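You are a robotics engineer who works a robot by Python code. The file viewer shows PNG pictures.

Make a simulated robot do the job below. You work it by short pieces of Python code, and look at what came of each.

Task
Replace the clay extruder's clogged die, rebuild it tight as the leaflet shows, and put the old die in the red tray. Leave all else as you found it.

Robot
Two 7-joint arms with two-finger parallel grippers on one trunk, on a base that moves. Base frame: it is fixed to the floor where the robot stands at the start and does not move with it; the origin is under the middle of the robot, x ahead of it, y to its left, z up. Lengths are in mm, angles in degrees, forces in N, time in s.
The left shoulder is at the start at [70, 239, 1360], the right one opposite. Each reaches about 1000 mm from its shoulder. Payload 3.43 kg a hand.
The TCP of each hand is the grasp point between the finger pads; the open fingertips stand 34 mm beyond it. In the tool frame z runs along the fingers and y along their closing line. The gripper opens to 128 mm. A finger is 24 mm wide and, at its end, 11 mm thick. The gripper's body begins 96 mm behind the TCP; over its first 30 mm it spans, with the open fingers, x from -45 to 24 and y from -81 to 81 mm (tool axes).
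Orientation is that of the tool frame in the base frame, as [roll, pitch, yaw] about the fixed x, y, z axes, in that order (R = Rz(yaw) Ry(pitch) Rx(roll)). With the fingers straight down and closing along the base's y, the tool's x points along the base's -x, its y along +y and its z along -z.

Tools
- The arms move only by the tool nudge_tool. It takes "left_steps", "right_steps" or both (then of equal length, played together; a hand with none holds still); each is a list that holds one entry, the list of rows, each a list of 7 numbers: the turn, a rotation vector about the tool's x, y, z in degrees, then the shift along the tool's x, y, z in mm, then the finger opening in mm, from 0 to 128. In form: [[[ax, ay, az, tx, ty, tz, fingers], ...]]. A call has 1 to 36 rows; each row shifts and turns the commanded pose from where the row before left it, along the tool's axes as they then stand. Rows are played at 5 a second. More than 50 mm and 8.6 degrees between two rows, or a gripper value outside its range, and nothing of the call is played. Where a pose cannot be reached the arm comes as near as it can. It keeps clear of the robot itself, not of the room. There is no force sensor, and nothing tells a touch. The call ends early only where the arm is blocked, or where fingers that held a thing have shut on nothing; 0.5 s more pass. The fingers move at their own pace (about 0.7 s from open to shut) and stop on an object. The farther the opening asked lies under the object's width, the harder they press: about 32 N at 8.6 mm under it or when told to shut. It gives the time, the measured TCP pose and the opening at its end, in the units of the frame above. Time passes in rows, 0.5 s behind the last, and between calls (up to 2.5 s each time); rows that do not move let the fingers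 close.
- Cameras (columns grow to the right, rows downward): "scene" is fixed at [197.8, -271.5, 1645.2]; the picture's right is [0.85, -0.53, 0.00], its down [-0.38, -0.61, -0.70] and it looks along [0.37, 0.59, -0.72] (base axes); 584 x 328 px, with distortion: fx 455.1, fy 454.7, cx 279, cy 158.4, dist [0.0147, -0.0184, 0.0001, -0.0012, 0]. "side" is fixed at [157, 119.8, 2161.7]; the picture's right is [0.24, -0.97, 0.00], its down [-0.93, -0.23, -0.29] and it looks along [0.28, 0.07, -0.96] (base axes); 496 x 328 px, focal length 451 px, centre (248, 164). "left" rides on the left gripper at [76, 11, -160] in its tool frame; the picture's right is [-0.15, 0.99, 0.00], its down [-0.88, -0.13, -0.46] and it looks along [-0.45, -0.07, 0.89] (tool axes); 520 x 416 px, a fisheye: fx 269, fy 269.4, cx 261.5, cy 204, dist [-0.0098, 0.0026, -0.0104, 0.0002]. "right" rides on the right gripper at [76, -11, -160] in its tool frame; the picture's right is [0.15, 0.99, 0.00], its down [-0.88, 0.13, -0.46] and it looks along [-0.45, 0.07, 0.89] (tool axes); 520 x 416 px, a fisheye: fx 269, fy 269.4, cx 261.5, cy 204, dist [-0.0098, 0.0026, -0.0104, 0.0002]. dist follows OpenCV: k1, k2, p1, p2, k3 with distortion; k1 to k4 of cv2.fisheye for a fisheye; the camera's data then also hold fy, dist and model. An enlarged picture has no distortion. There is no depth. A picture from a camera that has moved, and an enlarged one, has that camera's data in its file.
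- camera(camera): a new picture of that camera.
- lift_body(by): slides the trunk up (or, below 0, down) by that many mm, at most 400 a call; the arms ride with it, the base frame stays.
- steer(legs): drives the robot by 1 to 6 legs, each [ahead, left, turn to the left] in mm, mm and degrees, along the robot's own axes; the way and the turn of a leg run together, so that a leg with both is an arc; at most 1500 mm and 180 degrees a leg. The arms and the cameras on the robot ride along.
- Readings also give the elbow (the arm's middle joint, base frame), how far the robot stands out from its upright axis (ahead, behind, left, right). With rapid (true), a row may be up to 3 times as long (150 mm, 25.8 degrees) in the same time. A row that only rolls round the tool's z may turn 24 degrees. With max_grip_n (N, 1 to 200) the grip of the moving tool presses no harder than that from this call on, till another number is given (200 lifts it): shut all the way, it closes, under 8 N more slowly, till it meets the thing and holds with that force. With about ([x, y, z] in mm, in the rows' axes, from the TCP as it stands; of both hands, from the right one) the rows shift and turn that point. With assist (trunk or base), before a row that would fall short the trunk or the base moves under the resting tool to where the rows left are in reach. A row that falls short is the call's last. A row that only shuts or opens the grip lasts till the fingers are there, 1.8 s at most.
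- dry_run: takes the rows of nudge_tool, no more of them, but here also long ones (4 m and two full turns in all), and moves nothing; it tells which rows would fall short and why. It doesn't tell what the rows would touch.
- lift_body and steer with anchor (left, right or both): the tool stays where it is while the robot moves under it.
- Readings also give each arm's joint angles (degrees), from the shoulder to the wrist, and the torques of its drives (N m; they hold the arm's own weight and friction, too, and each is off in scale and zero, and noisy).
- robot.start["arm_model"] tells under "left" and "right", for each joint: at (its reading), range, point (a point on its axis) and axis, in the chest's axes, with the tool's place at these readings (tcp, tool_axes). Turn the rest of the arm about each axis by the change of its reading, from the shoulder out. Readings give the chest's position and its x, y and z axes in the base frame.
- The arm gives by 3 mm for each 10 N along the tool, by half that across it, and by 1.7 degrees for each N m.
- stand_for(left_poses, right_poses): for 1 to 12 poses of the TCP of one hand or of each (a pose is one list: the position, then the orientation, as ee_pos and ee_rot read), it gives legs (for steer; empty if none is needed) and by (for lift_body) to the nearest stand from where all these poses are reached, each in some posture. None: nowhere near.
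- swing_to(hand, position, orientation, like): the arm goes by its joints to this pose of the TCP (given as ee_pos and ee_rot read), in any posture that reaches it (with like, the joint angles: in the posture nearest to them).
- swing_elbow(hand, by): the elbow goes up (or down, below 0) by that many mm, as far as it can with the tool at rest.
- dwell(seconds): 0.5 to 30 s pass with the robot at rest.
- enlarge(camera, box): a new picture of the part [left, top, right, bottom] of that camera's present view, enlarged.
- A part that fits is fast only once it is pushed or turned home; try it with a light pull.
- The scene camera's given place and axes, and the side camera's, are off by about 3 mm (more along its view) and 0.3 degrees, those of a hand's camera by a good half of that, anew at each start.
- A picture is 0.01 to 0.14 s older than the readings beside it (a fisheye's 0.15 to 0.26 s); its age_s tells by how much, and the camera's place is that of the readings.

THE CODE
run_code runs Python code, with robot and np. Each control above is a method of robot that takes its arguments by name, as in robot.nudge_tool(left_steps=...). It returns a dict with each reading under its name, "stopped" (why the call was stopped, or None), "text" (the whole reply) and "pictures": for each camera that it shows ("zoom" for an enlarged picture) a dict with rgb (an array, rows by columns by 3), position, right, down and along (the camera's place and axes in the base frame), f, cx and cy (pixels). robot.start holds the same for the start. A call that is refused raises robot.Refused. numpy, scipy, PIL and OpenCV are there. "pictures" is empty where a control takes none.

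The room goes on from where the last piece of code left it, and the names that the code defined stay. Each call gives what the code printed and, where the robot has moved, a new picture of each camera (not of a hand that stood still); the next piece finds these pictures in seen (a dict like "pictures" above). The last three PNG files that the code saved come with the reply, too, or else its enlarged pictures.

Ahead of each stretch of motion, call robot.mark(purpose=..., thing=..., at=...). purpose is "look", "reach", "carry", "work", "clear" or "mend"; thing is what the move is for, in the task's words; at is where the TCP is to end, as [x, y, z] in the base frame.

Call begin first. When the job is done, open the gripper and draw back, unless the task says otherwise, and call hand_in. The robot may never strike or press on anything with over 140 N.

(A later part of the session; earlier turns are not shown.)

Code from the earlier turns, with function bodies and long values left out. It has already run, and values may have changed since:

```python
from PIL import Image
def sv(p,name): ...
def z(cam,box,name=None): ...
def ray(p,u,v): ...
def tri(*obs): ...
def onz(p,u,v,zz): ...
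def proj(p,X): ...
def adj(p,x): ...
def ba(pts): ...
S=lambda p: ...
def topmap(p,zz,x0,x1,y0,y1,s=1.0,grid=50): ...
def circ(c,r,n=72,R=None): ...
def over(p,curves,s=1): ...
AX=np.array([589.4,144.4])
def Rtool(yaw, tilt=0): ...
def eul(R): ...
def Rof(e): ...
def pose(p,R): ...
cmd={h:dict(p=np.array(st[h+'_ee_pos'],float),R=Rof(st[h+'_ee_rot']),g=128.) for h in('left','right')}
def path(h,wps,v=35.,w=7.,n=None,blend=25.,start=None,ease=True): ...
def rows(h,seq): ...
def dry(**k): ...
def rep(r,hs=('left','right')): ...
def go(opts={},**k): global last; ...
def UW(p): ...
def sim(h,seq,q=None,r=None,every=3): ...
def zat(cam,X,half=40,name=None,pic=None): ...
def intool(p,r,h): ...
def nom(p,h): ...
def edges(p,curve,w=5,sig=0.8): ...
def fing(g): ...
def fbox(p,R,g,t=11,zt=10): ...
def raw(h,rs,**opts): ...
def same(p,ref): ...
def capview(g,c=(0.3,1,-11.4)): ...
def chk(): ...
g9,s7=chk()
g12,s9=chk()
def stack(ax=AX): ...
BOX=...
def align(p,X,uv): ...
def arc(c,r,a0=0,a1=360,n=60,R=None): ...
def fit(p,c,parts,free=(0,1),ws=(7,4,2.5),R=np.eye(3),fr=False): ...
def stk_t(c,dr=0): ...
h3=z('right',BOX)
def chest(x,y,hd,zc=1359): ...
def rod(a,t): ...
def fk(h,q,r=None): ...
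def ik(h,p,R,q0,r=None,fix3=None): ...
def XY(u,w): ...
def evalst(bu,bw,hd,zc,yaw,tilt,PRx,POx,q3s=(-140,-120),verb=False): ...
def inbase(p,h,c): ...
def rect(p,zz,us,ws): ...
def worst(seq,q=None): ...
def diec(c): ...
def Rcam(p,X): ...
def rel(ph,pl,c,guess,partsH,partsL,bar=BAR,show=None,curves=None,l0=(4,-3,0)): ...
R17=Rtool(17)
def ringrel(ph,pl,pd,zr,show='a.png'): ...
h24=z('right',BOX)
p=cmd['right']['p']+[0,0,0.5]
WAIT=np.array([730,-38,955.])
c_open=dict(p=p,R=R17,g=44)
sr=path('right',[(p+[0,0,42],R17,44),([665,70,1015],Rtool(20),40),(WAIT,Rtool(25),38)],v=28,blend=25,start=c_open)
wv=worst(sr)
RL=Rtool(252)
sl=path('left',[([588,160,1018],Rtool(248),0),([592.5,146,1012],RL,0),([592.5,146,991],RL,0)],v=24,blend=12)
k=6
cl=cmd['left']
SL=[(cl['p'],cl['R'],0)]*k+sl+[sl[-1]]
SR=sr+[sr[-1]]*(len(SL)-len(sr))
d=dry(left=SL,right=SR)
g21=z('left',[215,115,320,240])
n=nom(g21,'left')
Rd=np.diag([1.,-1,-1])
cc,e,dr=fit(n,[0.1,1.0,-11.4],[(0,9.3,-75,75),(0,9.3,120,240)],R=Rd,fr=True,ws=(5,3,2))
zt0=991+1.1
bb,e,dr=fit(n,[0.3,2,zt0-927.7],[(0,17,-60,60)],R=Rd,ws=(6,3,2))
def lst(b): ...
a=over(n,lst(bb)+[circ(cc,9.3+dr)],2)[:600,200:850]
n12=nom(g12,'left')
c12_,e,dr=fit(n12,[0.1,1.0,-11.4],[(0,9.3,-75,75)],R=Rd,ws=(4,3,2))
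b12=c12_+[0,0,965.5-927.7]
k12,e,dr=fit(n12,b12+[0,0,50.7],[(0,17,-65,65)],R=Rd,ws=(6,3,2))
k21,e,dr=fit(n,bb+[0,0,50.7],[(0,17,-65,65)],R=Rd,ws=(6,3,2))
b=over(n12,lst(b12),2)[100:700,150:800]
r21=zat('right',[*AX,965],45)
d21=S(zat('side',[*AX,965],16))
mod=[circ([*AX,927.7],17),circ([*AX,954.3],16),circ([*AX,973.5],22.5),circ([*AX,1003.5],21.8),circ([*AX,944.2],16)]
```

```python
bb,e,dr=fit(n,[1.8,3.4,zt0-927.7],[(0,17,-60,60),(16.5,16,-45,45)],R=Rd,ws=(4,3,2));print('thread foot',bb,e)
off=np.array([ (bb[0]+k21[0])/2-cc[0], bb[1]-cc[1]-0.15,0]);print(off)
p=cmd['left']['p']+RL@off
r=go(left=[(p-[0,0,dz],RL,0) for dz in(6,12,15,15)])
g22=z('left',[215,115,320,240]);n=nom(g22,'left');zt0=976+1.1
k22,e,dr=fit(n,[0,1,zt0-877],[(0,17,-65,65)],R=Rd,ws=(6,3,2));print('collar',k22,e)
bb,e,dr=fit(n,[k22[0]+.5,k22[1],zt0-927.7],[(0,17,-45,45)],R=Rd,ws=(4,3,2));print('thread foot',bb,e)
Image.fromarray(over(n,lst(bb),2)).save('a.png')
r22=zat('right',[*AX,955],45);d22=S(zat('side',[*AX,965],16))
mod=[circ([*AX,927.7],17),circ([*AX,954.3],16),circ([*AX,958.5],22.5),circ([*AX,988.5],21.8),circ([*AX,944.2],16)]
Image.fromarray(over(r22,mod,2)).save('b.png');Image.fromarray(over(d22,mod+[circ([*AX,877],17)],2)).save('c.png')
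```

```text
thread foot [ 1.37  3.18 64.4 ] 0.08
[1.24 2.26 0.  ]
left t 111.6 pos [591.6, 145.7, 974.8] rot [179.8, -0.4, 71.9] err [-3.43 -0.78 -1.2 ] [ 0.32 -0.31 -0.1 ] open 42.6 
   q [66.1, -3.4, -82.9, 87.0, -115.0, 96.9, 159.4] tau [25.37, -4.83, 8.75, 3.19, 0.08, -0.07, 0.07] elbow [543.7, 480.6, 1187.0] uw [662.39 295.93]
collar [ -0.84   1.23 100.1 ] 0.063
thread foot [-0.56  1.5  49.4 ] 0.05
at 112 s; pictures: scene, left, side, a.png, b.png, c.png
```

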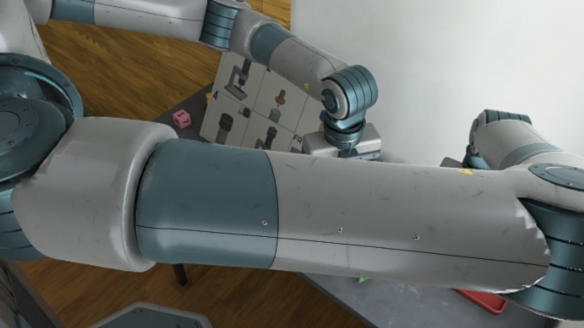

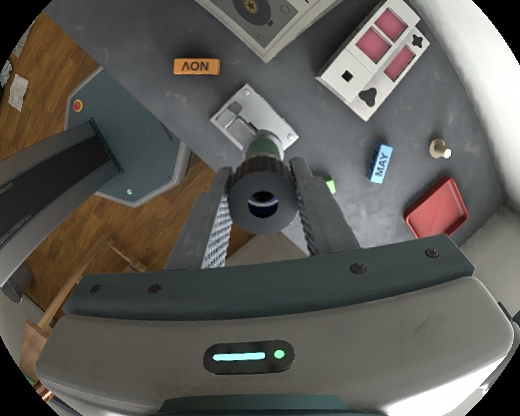

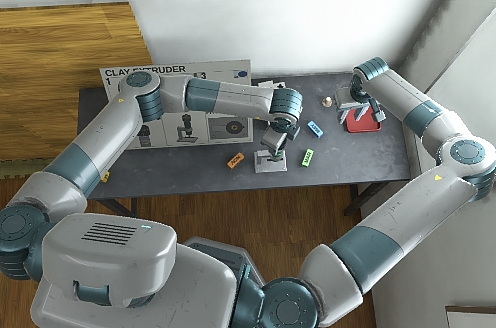

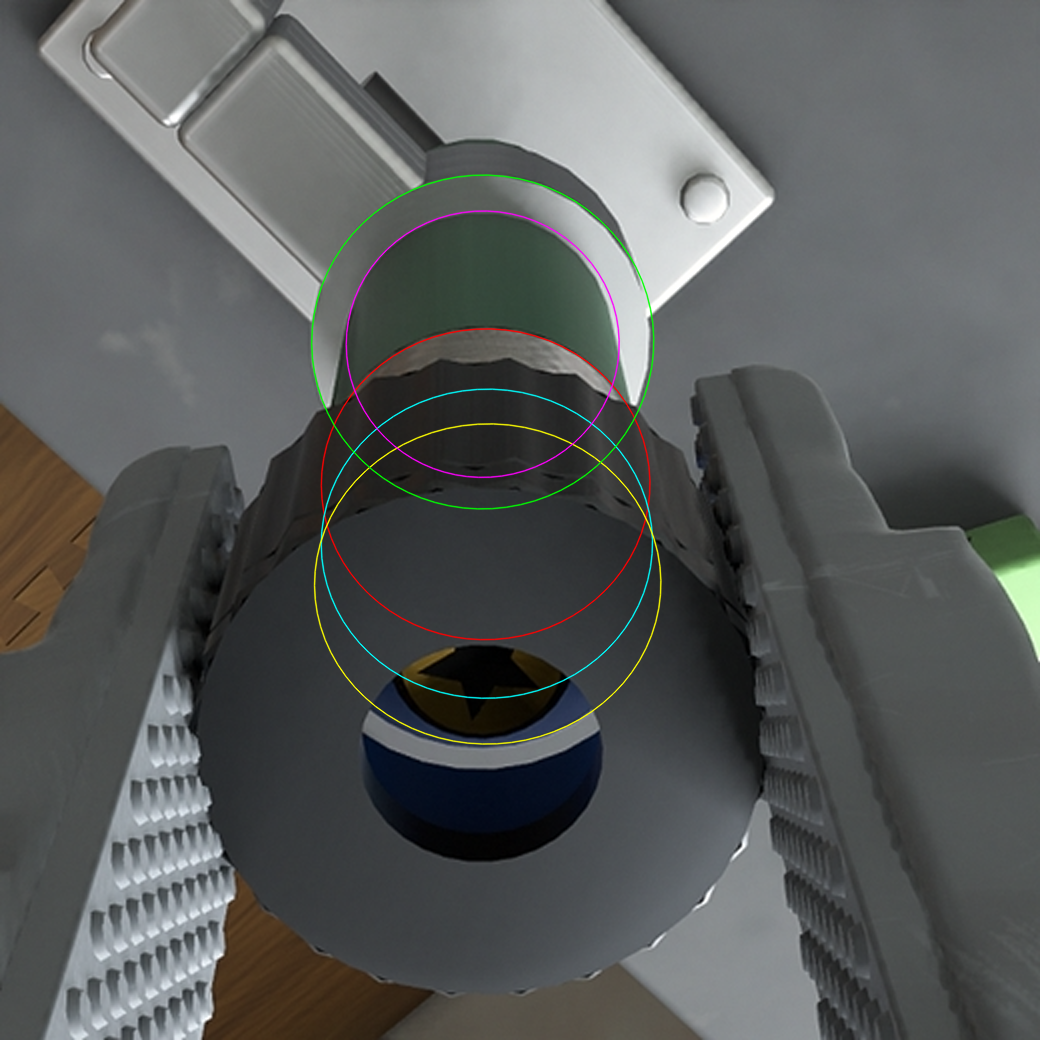

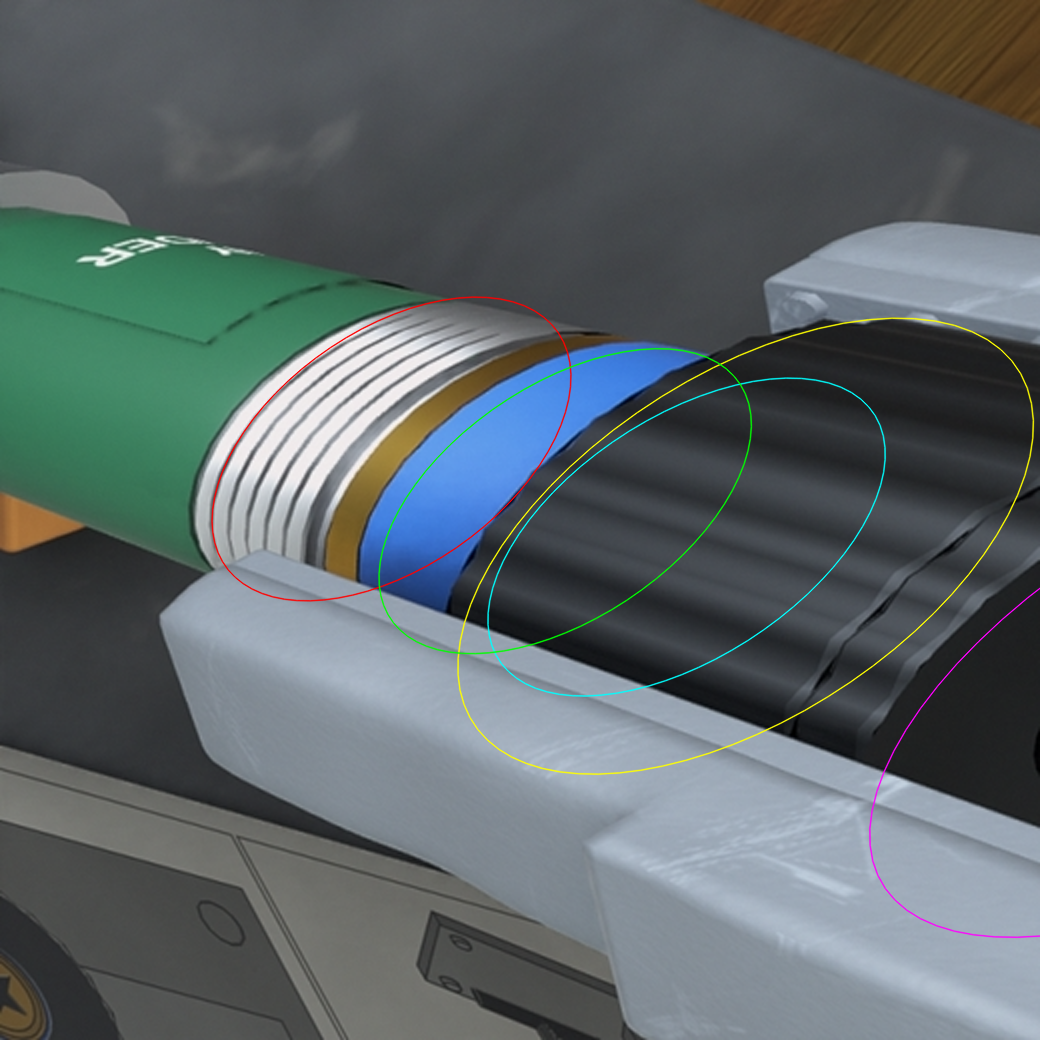

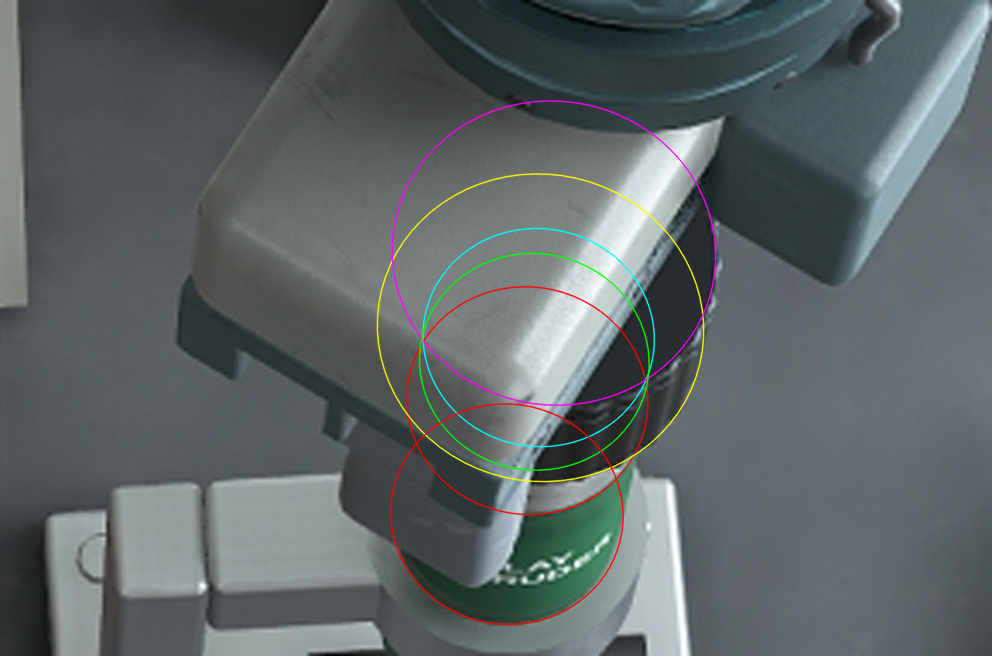

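```python
p=cmd['left']['p']+RL@[-0.4,0.3,0]
r=go(left=[(p-[0,0,dz],RL,0) for dz in(4,9,14,18,21,23.5,23.5)])
g23=z('left',[205,110,335,260]);Image.fromarray(np.hstack([g12['rgb'],g23['rgb']])).save('a.png')
def sideview(zc):
    r=zat('right',[*AX,950],45);return r,over(r,[circ([*AX,927.7],17),circ([*AX,zc-30],22.5),circ([*AX,zc],21.8)],2)
r23,im=sideview(966);Image.fromarray(im).save('b.png')
print(fit(nom(g23,'left'),[0,1,77.5],[(0,17,-65,65)],R=Rd,ws=(6,3,2)))
```

```text
left t 113.1 pos [591.3, 144.4, 954.7] rot [179.9, -0.4, 71.9] err [-3.89 -1.61  2.2 ] [ 0.35 -0.22 -0.1 ] open 42.1 
   q [64.7, -3.5, -84.0, 85.4, -116.3, 95.1, 158.2] tau [22.76, -3.5, 7.08, 2.42, -0.3, 0.02, 0.08] elbow [535.6, 480.5, 1180.2] uw [654.63 298.25]
(array([ 1.12,  0.85, 77.5 ]), 0.074, 0.0)
at 113 s; pictures: scene, left, side, a.png, b.png
```

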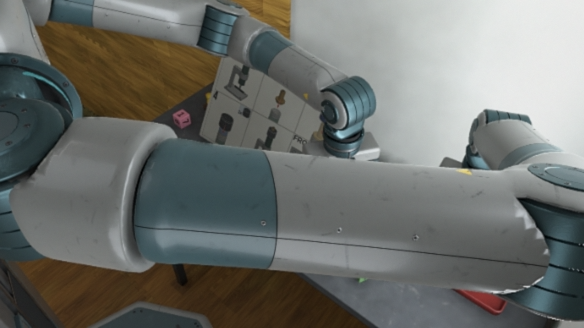

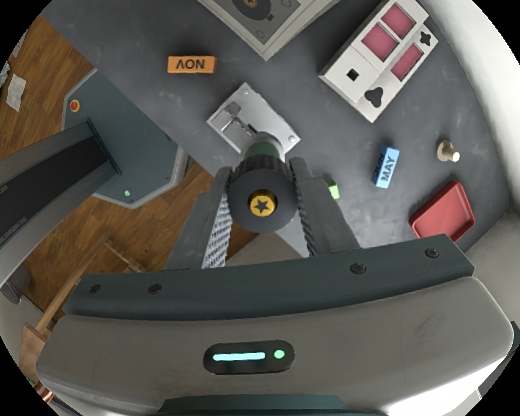

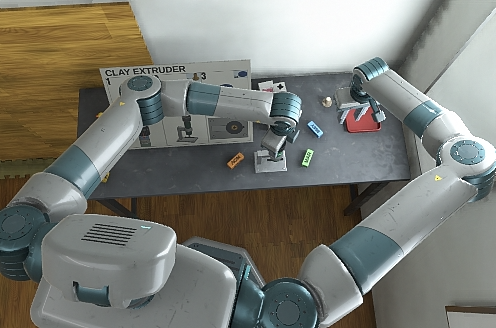

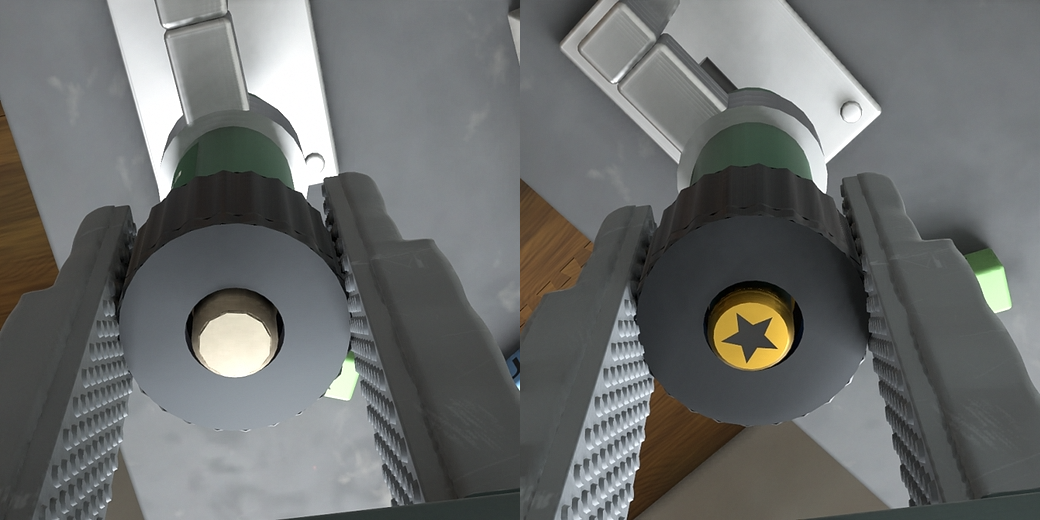

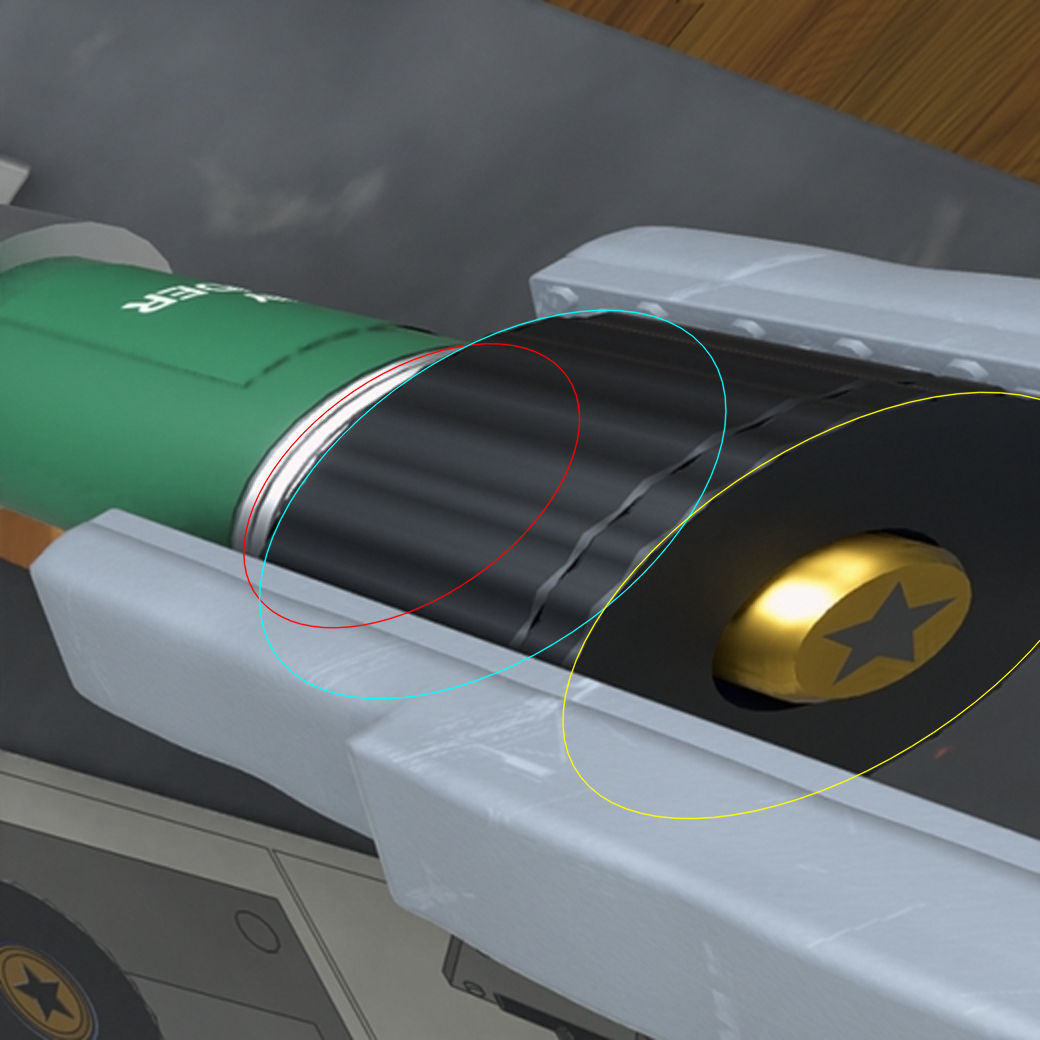

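```python
def stroke(deg,dz,step=21.5):
    n=max(1,int(np.ceil(abs(deg)/step))-1);w=np.r_[.5,np.ones(n),.5];w/=w.sum()
    return [[0,0,float(deg*x),0,0,float(dz*x),0] for x in w]
rs=stroke(326,1.8)+[[0]*7]
d=robot.dry_run(left_steps=[rs]);print(d['text'])
if 'every row' in d['text']:
    robot.mark(purpose='work',thing='extruder cap (screw on tight)',at=[589.4,144.4,946])
    r=raw('left',rs,max_grip_n=200);TURN=326
    g24=z('left',[205,110,335,260]);Image.fromarray(np.hstack([g9['rgb'],g24['rgb']])).save('a.png')
    r24,im=sideview(964.2);Image.fromarray(im).save('b.png')
```

```text
every row is in reach
left t 116.9 pos [591.9, 145.0, 952.4] rot [-179.9, -0.1, 106.0] err [-3.29 -1.01  1.7 ] [0.07 0.12 0.  ] open 42.1 
   q [82.8, -5.3, -107.5, 85.2, -96.2, 72.8, -161.5] tau [24.66, -0.38, 7.09, -0.82, -0.34, 0.16, 0.04] elbow [568.5, 468.5, 1294.5] uw [682.43 276.97]
at 117 s; pictures: scene, left, side, a.png, b.png
```

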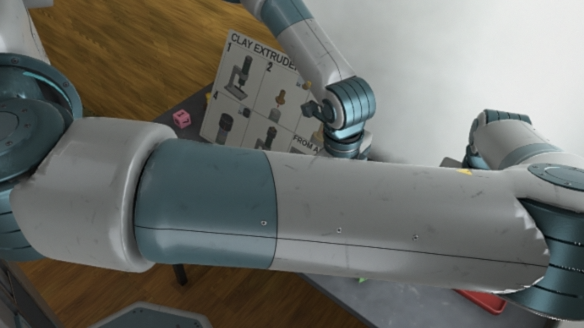

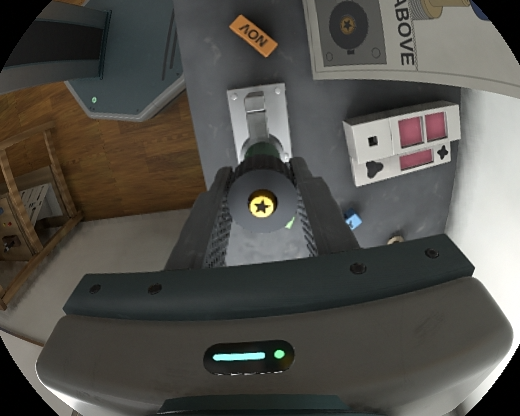

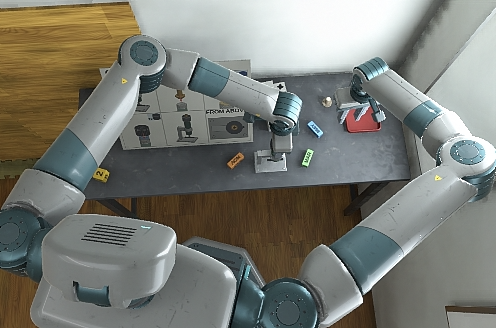

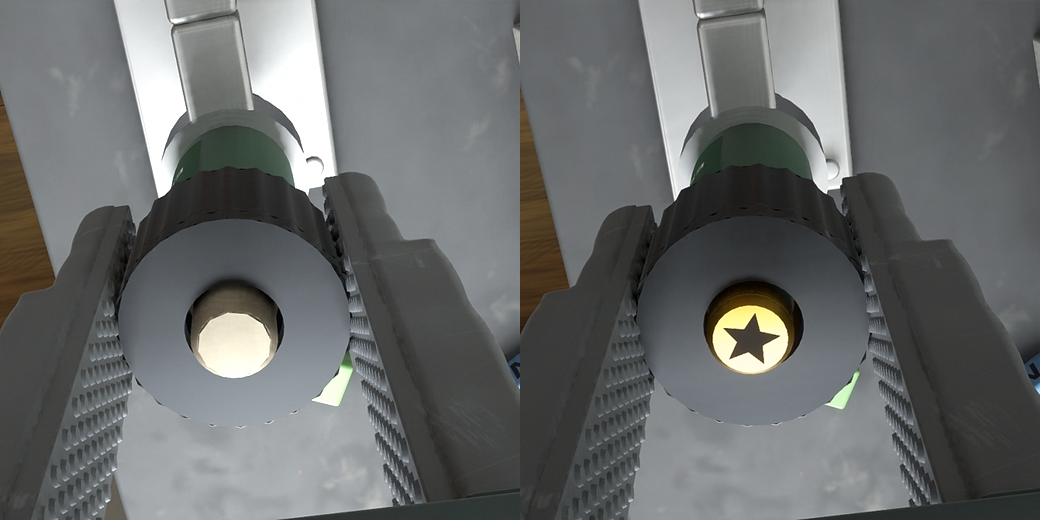

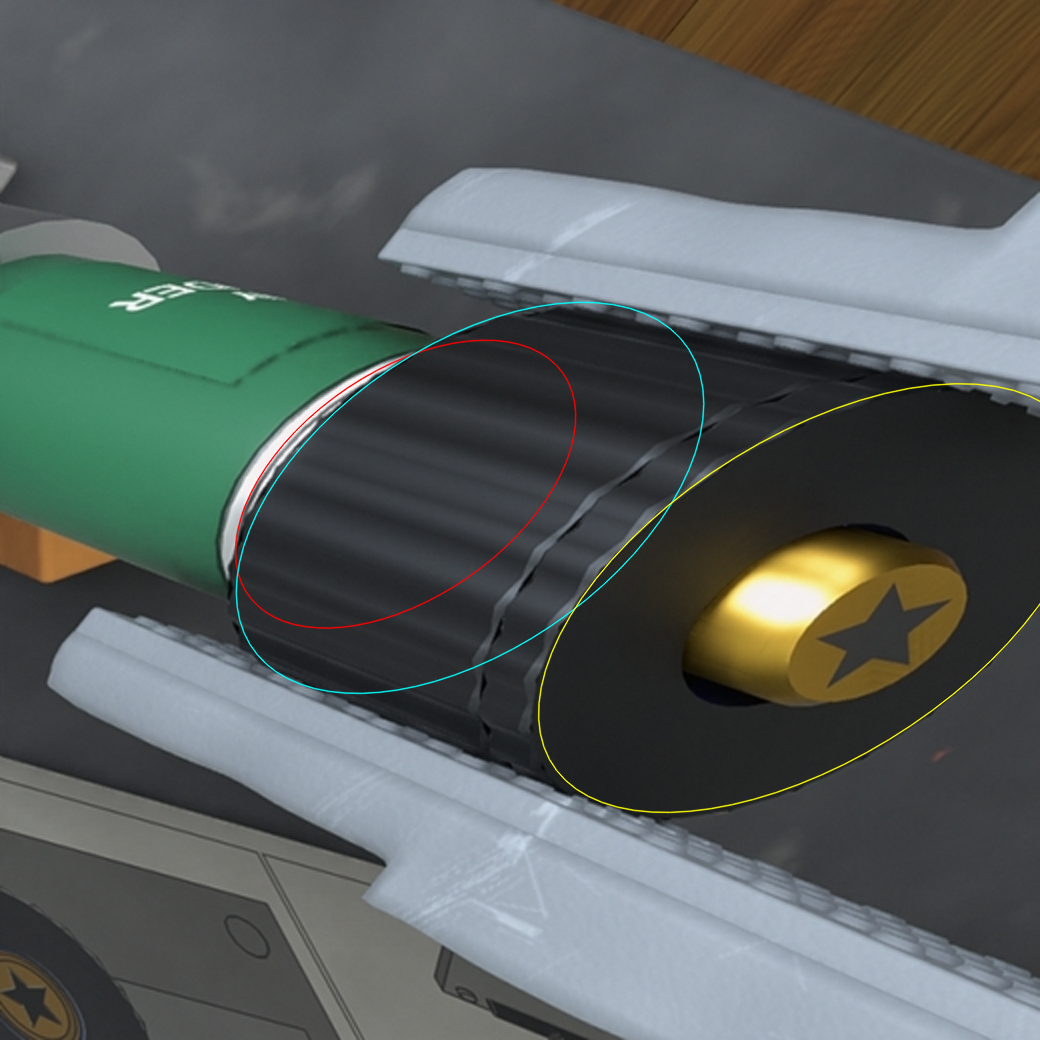

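```python
def rewind(deg,up=0):
    rs=[[0,0,0,0,0,-up,60]]+[[0,0,x[2],0,0,0,60] for x in stroke(-deg,0,23.8)]+[[0,0,0,0,0,0,60]]
    d=robot.dry_run(left_steps=[rs])
    assert 'every row' in d['text'],d['text']
    r=raw('left',rs);assert not r['stopped']
    g=z('left',[205,110,335,260]);n=nom(g,'left');best=None
    for x0 in(-1.5,0,1.5,3):
        for y0 in(-.7,.8,2.3):
            c,e,dr=fit(n,[x0,y0,-11.4],[(0,9.4,-80,80),(0,21.8,110,250)],R=Rd,ws=(5,3,2))
            m=edges(n,arc(c,9.4,-80,80,R=Rd),1.5)[1].mean()+edges(n,arc(c,21.8,110,250,R=Rd),2.5)[1].mean()
            if best is None or m>best[0]:best=(m,c,e)
    print('cap in tool',best);return best[1],over(n,[circ(best[1],9.4),circ(best[1],21.8)])
c,im=rewind(326,1.0);Image.fromarray(im).save('a.png')
dx,dy=c[0]-0.7,c[1]-0.85
if max(abs(dx),abs(dy))<2.5:
    r=raw('left',[[0,0,0,dx,dy,0,54],[0,0,0,0,0,0,0]]+stroke(326,1.8)+[[0]*7]);TURN+=326
    g25=z('left',[205,110,335,260],'b.png');r25,im=sideview(962.4);Image.fromarray(im).save('c.png')
```

```text
left t 120.9 pos [590.9, 146.1, 950.6] rot [-179.7, -0.1, 71.9] err [-4.29  0.09 -1.1 ] [ 0.19  0.25 -0.1 ] open 60.1 
   q [65.0, -3.4, -84.7, 85.1, -115.6, 94.3, 158.4] tau [25.24, -4.82, 8.68, 3.43, 0.14, 0.04, 0.04] elbow [538.0, 479.9, 1181.6] uw [656.74 296.96]
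cap in tool (np.float64(13.356324566937918), array([ -0.05,   0.87, -11.4 ]), 0.367)
left t 125.9 pos [591.0, 145.3, 949.3] rot [179.8, 0.0, 105.6] err [-3.98  0.01 -0.6 ] [ 0.05 -0.19 -0.4 ] open 43.0 
   q [82.8, -5.3, -107.9, 85.4, -96.5, 72.3, -161.4] tau [25.18, -2.35, 9.0, 1.39, 0.54, -0.09, 0.04] elbow [569.2, 466.9, 1295.9] uw [682.62 275.23]
at 126 s; pictures: scene, left, side, a.png, b.png, c.png
```

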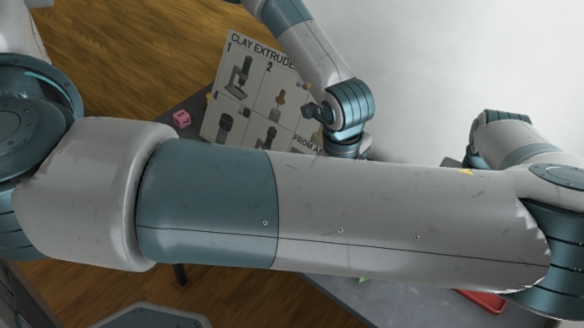

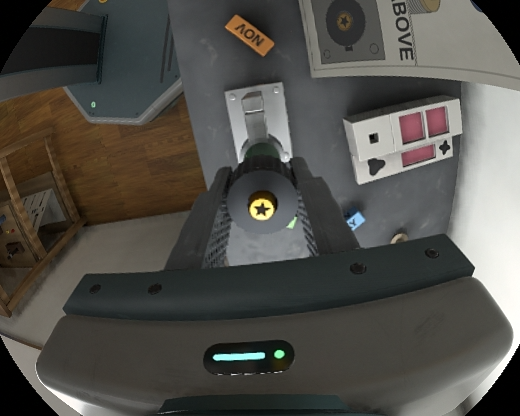

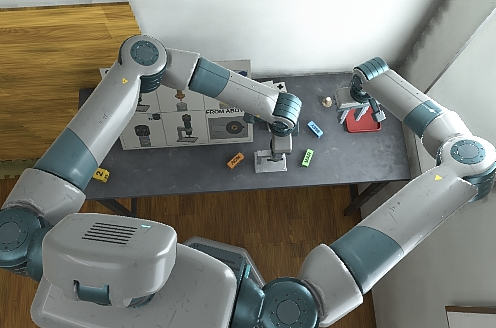

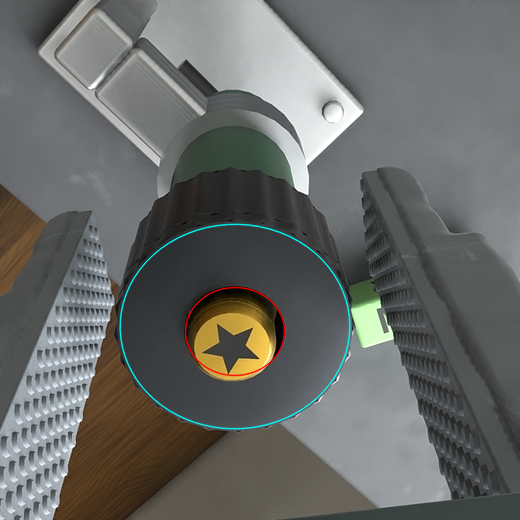

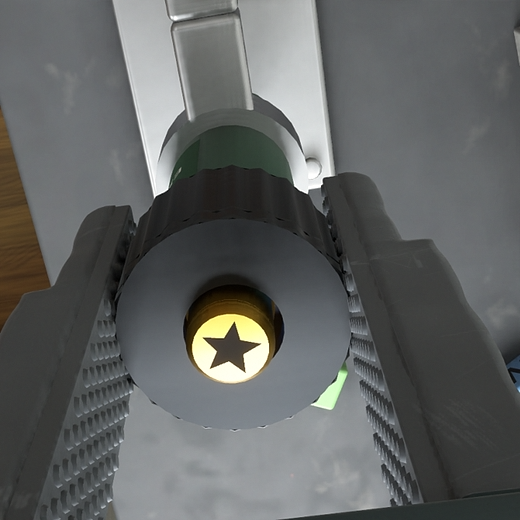

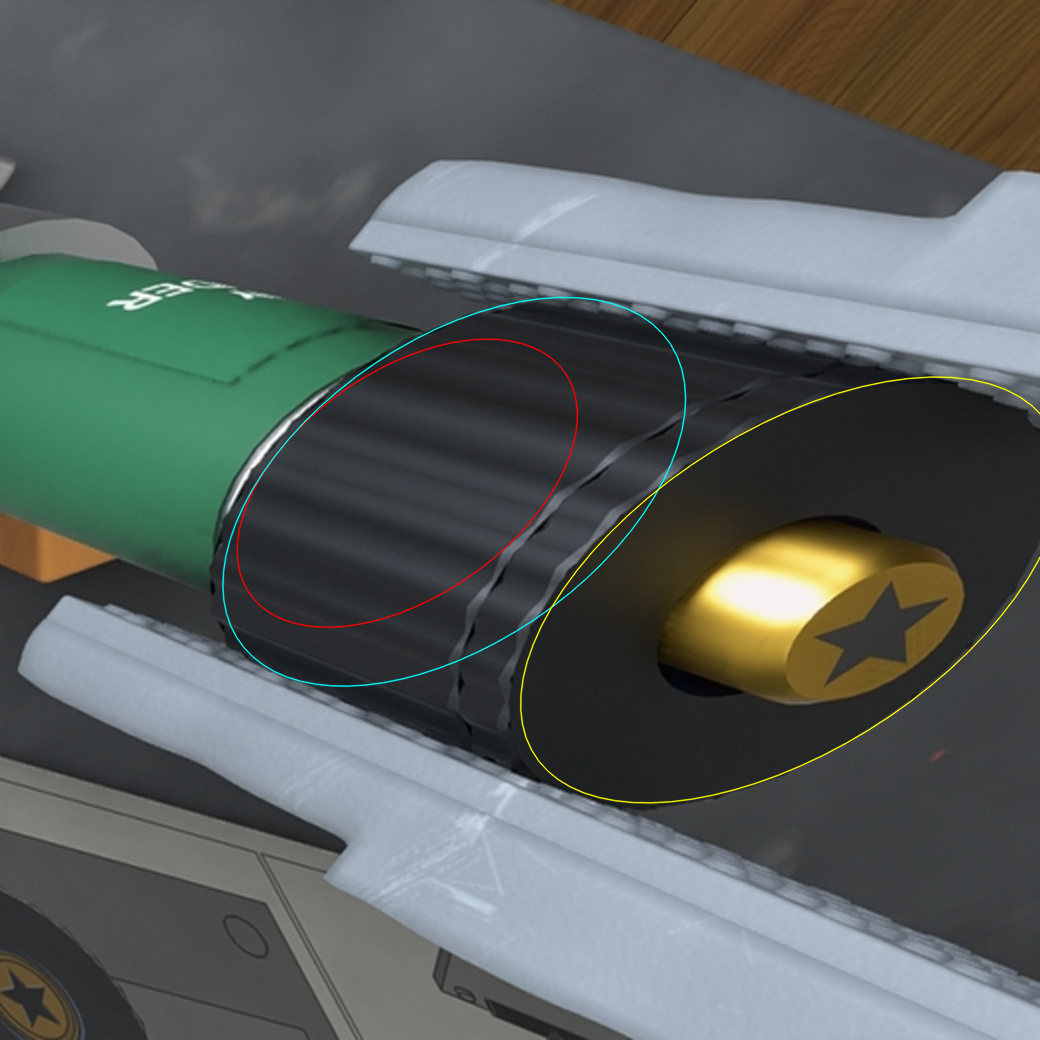

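```python
ims=[]
for k in range(2):
    c,im=rewind(326,0);ims.append(im)
    dx,dy=c[0]-0.4,c[1]-0.85
    assert max(abs(dx),abs(dy))<2.5
    pre=[[0,0,0,dx,dy,0,54]] if max(abs(dx),abs(dy))>0.4 else []
    r=raw('left',pre+[[0,0,0,0,0,0,0]]+stroke(326,1.8)+[[0]*7]);TURN+=326
    assert not r['stopped']
    if abs(r['left_joint torques'][6]-0.07)>0.25:print('torque rise');break
Image.fromarray(np.hstack(ims)).save('a.png');print(TURN)
g26=z('left',[205,110,335,260],'b.png');r26,im=sideview(958.8);Image.fromarray(im).save('c.png')
```

```text
left t 129.9 pos [592.7, 144.2, 949.8] rot [-179.8, -0.1, 72.0] err [-2.28 -1.09 -0.1 ] [0.16 0.16 0.  ] open 59.7 
   q [65.0, -3.5, -85.0, 85.0, -115.6, 94.0, 158.4] tau [24.38, -3.99, 8.41, 3.86, 0.09, 0.06, 0.15] elbow [533.7, 480.6, 1180.2] uw [652.85 298.92]
cap in tool (np.float64(11.086989833456663), array([  0.53,   0.13, -11.4 ]), 0.39)
left t 134.7 pos [591.6, 145.9, 948.7] rot [-179.8, -0.1, 105.7] err [-2.74  0.27  0.6 ] [ 0.04  0.22 -0.3 ] open 42.9 
   q [82.8, -5.4, -108.1, 85.2, -96.2, 72.1, -161.6] tau [24.82, -3.25, 8.59, 1.75, 0.71, 0.04, 0.04] elbow [567.3, 464.5, 1294.3] uw [680.09 273.51]
left t 138.6 pos [590.7, 143.9, 946.8] rot [179.9, 0.0, 72.0] err [-3.64 -1.73 -1.3 ] [-0.03 -0.1   0.  ] open 59.9 
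   q [64.9, -3.3, -85.2, 85.3, -115.9, 93.6, 158.6] tau [24.15, -4.63, 8.8, 3.38, -0.02, 0.04, 0.12] elbow [536.5, 480.5, 1176.1] uw [655.49 297.98]
cap in tool (np.float64(10.471531467335454), array([  0.66,   1.47, -11.4 ]), 0.416)
left t 143.5 pos [591.9, 144.5, 945.4] rot [-180.0, -0.1, 105.9] err [-3.1  -1.19 -0.9 ] [ 0.1   0.03 -0.1 ] open 43.3 
   q [82.7, -5.4, -108.4, 85.1, -96.3, 71.8, -161.5] tau [24.55, -2.72, 7.82, 1.37, 0.1, -0.11, 0.1] elbow [568.9, 468.4, 1292.5] uw [682.78 276.75]
1304
at 143 s; pictures: scene, side, a.png, b.png, c.png
```

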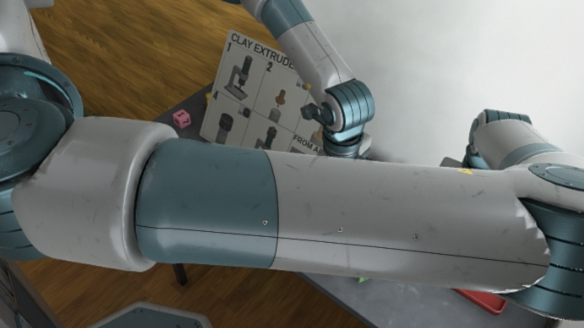

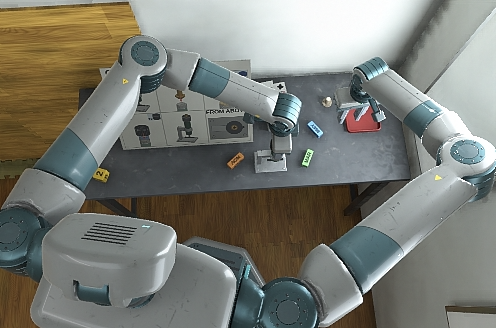

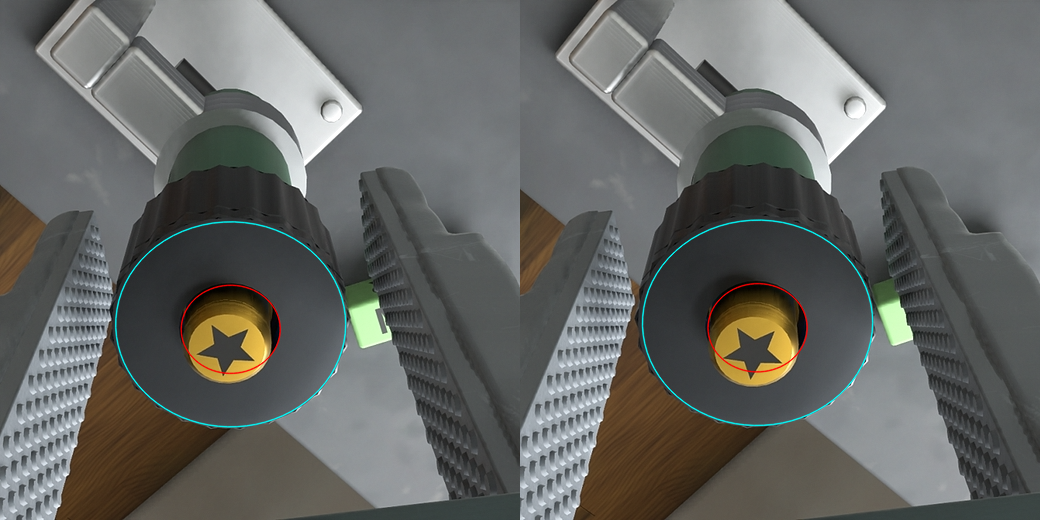

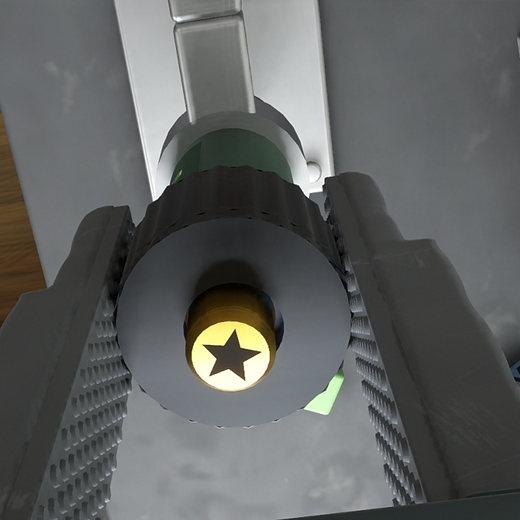

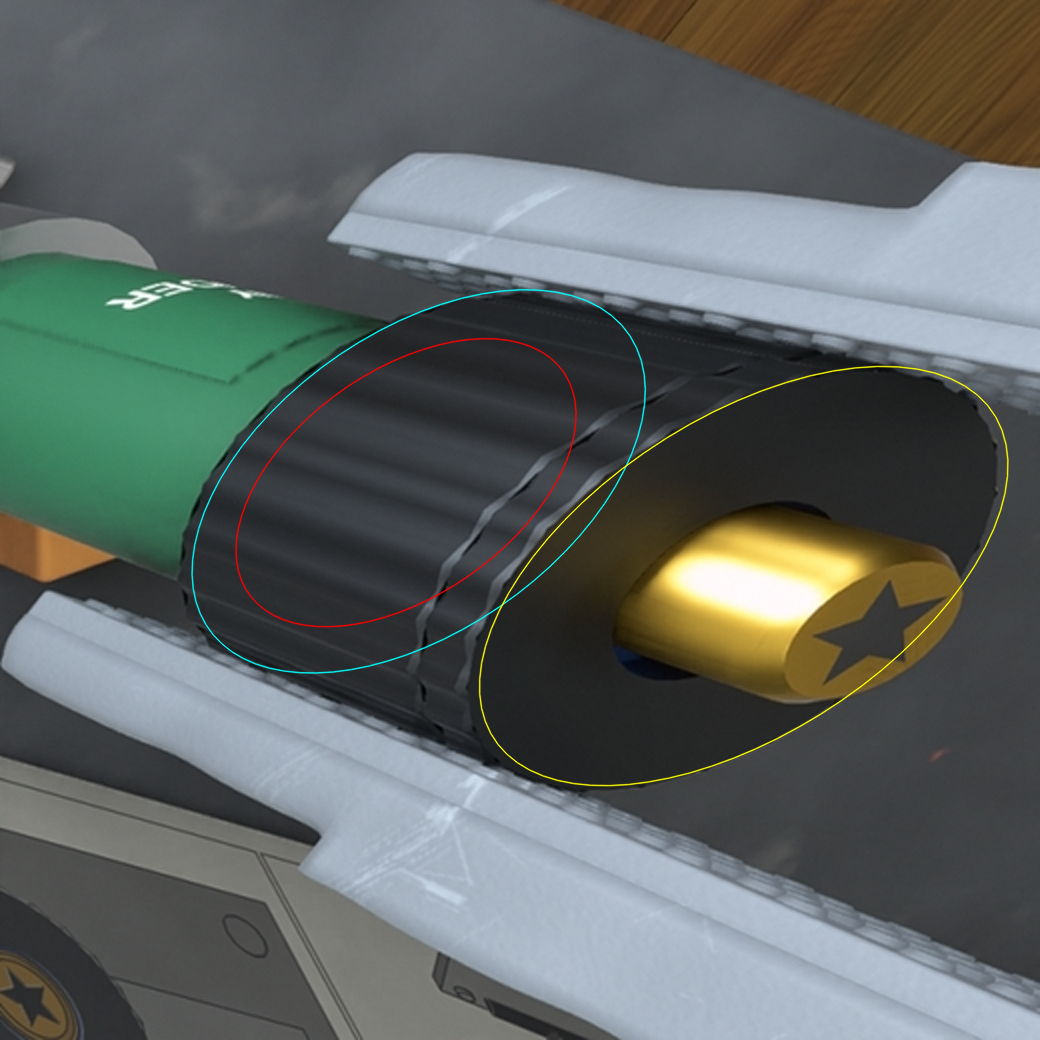

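```python
c,im=rewind(260,0)
dx,dy=c[0]-0.4,c[1]-0.85
assert max(abs(dx),abs(dy))<2.5
pre=[[0,0,0,dx,dy,0,54]] if max(abs(dx),abs(dy))>0.4 else []
r=raw('left',pre+[[0,0,0,0,0,0,0]]+stroke(100,0.55));TURN+=100
gs=[z('left',[220,145,310,240])]
for k in range(3):
    if abs(r['left_joint torques'][6]-0.07)>0.22 or r['stopped']:break
    r=raw('left',[[0,0,9,0,0,.05,0],[0,0,9,0,0,.05,0]]);TURN+=18;gs.append(z('left',[220,145,310,240]))
print(TURN)
Image.fromarray(np.hstack([g['rgb'] for g in gs[-3:]])).save('a.png');r27,im=sideview(958);Image.fromarray(im).save('b.png')
```

```text
left t 146.8 pos [591.7, 145.5, 945.9] rot [-179.8, 0.2, 5.8] err [-3.3  -0.19 -0.4 ] [ 0.18  0.22 -0.2 ] open 60.3 
   q [71.1, -3.3, -93.4, 84.7, -108.6, 86.2, 95.0] tau [24.89, -3.06, 9.16, 2.14, 0.11, 0.01, 0.13] elbow [551.9, 479.3, 1217.6] uw [669.82 292.23]
cap in tool (np.float64(7.234248396780673), array([ -0.88,  -0.04, -11.4 ]), 0.383)
left t 149.1 pos [591.6, 146.1, 945.5] rot [-180.0, 0.0, -94.0] err [-2.03 -0.34 -0.25] [-0. -0.  0.] open 43.4 
   q [77.2, -3.9, -101.4, 85.2, -102.4, 78.6, -2.3] tau [24.12, -1.91, 8.62, 2.9, 0.82, 0.26, 0.01] elbow [563.7, 477.3, 1256.3] uw [680.48 286.8 ]
left t 150.0 pos [591.6, 146.1, 945.4] rot [-180.0, 0.0, -112.2] err [-2.03 -0.34 -0.25] [-0.  -0.  -0.2] open 43.4 
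   q [78.1, -4.1, -102.5, 85.2, -101.5, 77.6, -20.2] tau [24.33, -2.15, 9.09, 2.44, 1.12, 0.2, -0.04] elbow [563.8, 476.1, 1262.2] uw [680.22 285.62]
left t 151.0 pos [591.6, 146.1, 945.4] rot [-180.0, 0.0, -130.0] err [-2.03 -0.34 -0.15] [-0. -0.  0.] open 43.4 
   q [78.8, -4.3, -103.5, 85.2, -100.7, 76.6, -37.8] tau [24.1, -2.77, 8.35, 2.06, 1.16, 0.57, 0.03] elbow [564.0, 475.5, 1265.7] uw [680.23 284.99]
left t 151.8 pos [591.1, 143.8, 944.9] rot [180.0, 0.0, -148.0] err [-2.53 -2.64 -0.55] [0. 0. 0.] open 42.1 
   q [79.6, -4.5, -104.5, 85.3, -99.9, 75.6, -55.6] tau [25.36, -1.2, 8.55, 2.18, 0.71, 0.6, -0.14] elbow [564.9, 472.3, 1270.2] uw [680.13 281.67]
1458
at 152 s; pictures: scene, left, side, a.png, b.png
```

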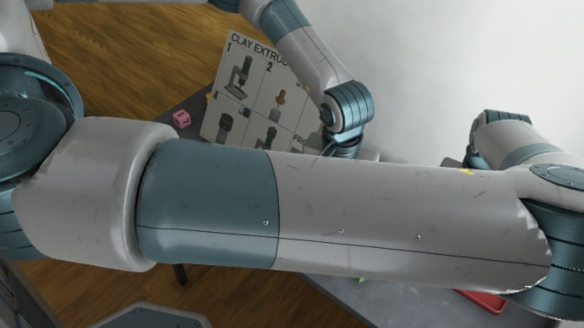

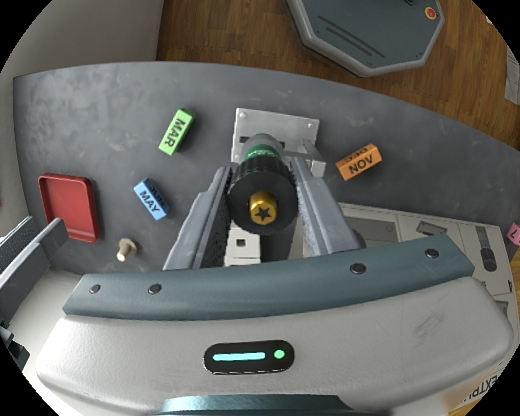

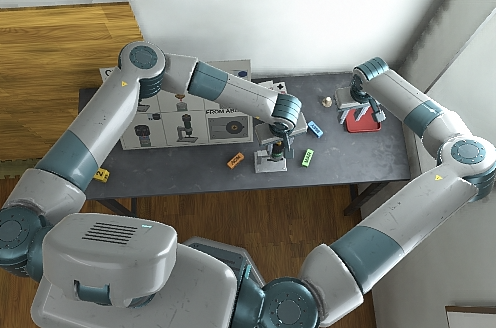

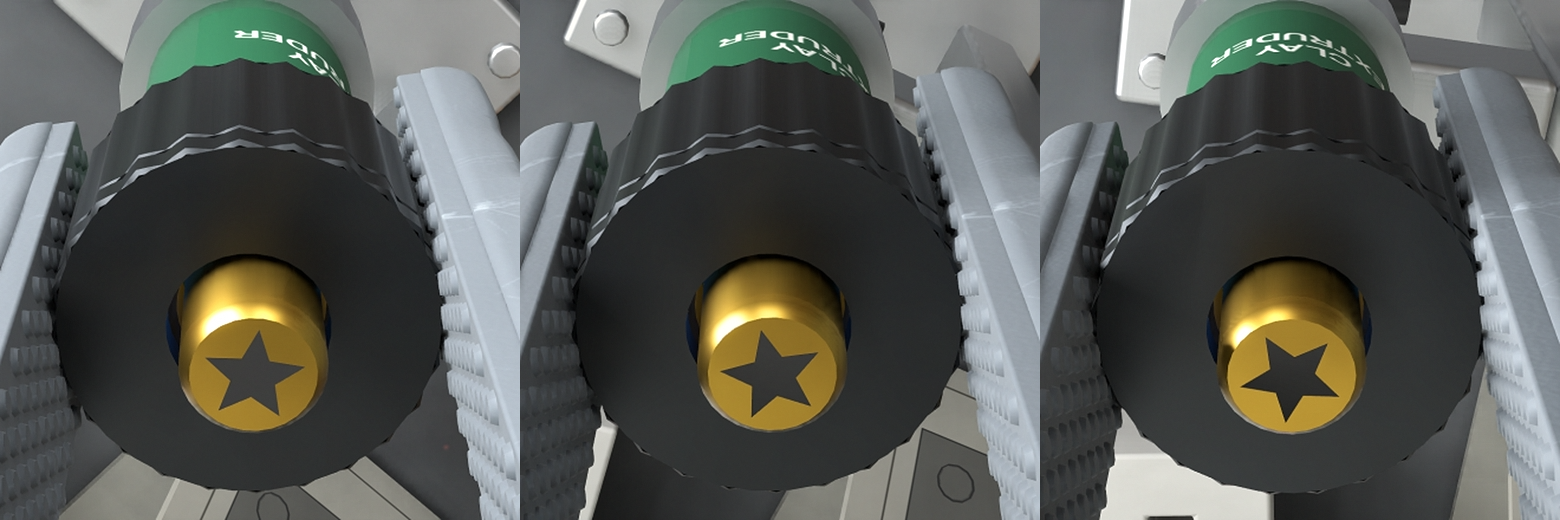

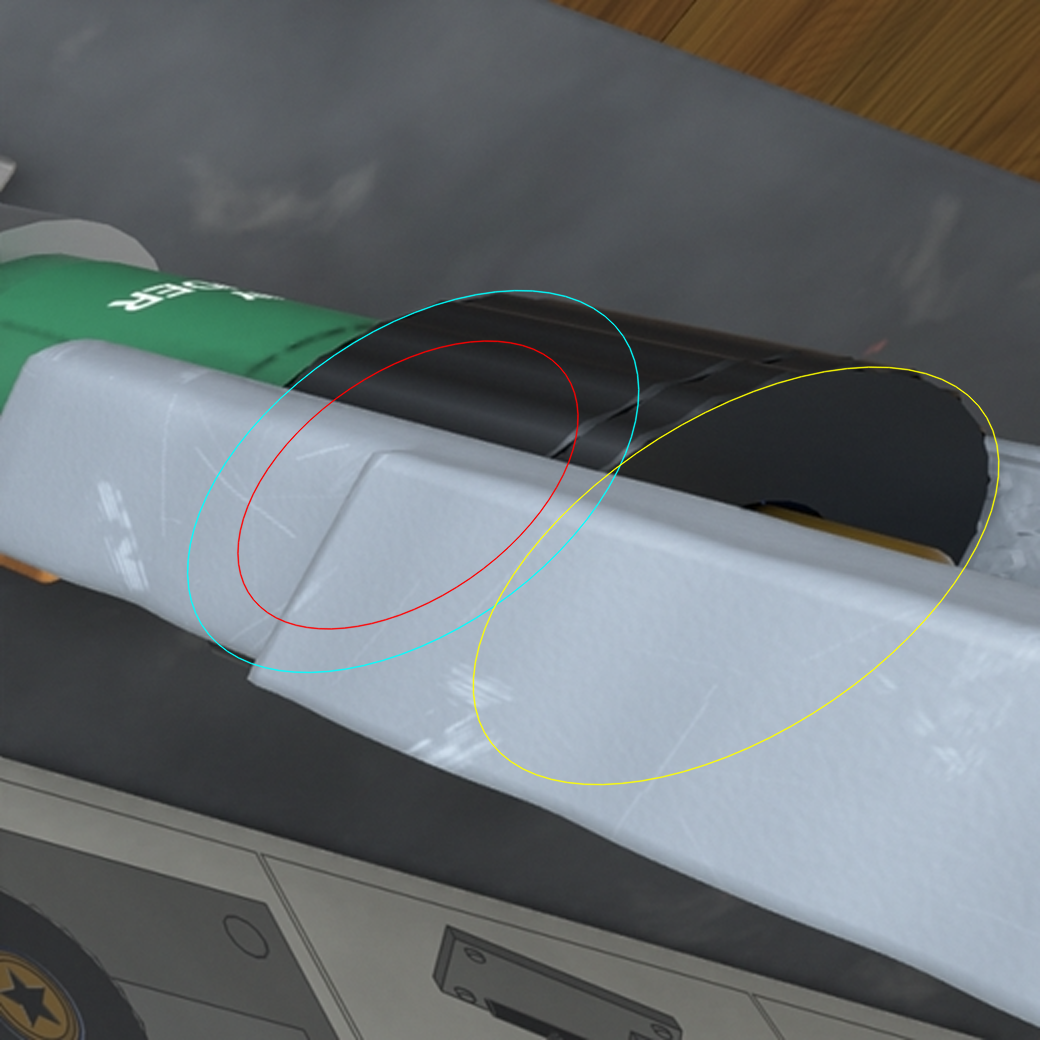

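```python
gs=gs[-1:]
for k in range(2):
    r=raw('left',[[0,0,4,0,0,0,0],[0,0,4,0,0,0,0]]);TURN+=8;gs.append(z('left',[220,145,310,240]))
    if abs(r['left_joint torques'][6]-0.07)>0.9 or r['stopped']:break
Image.fromarray(np.hstack([g['rgb'] for g in gs[-3:]])).save('a.png')
```

```text
left t 152.7 pos [591.4, 144.1, 944.9] rot [-180.0, 0.1, -154.7] err [-2.23 -2.34 -0.55] [ 0.04 -0.09  1.3 ] open 42.1 
   q [79.8, -4.5, -104.8, 85.3, -99.6, 75.3, -62.3] tau [25.25, -1.28, 7.81, 2.73, 0.43, 0.63, -0.68] elbow [565.0, 470.4, 1273.8] uw [679.66 279.83]
left t 153.6 pos [593.0, 145.1, 944.7] rot [-179.9, 0.2, -162.8] err [-0.63 -1.34 -0.75] [-0.04 -0.22  1.2 ] open 42.8 
   q [80.1, -4.6, -105.2, 85.2, -99.3, 74.9, -70.3] tau [24.78, -2.76, 7.68, 2.52, 0.65, 0.69, -0.61] elbow [569.2, 472.9, 1276.0] uw [684.41 280.96]
at 154 s; pictures: scene, left, side, a.png
```

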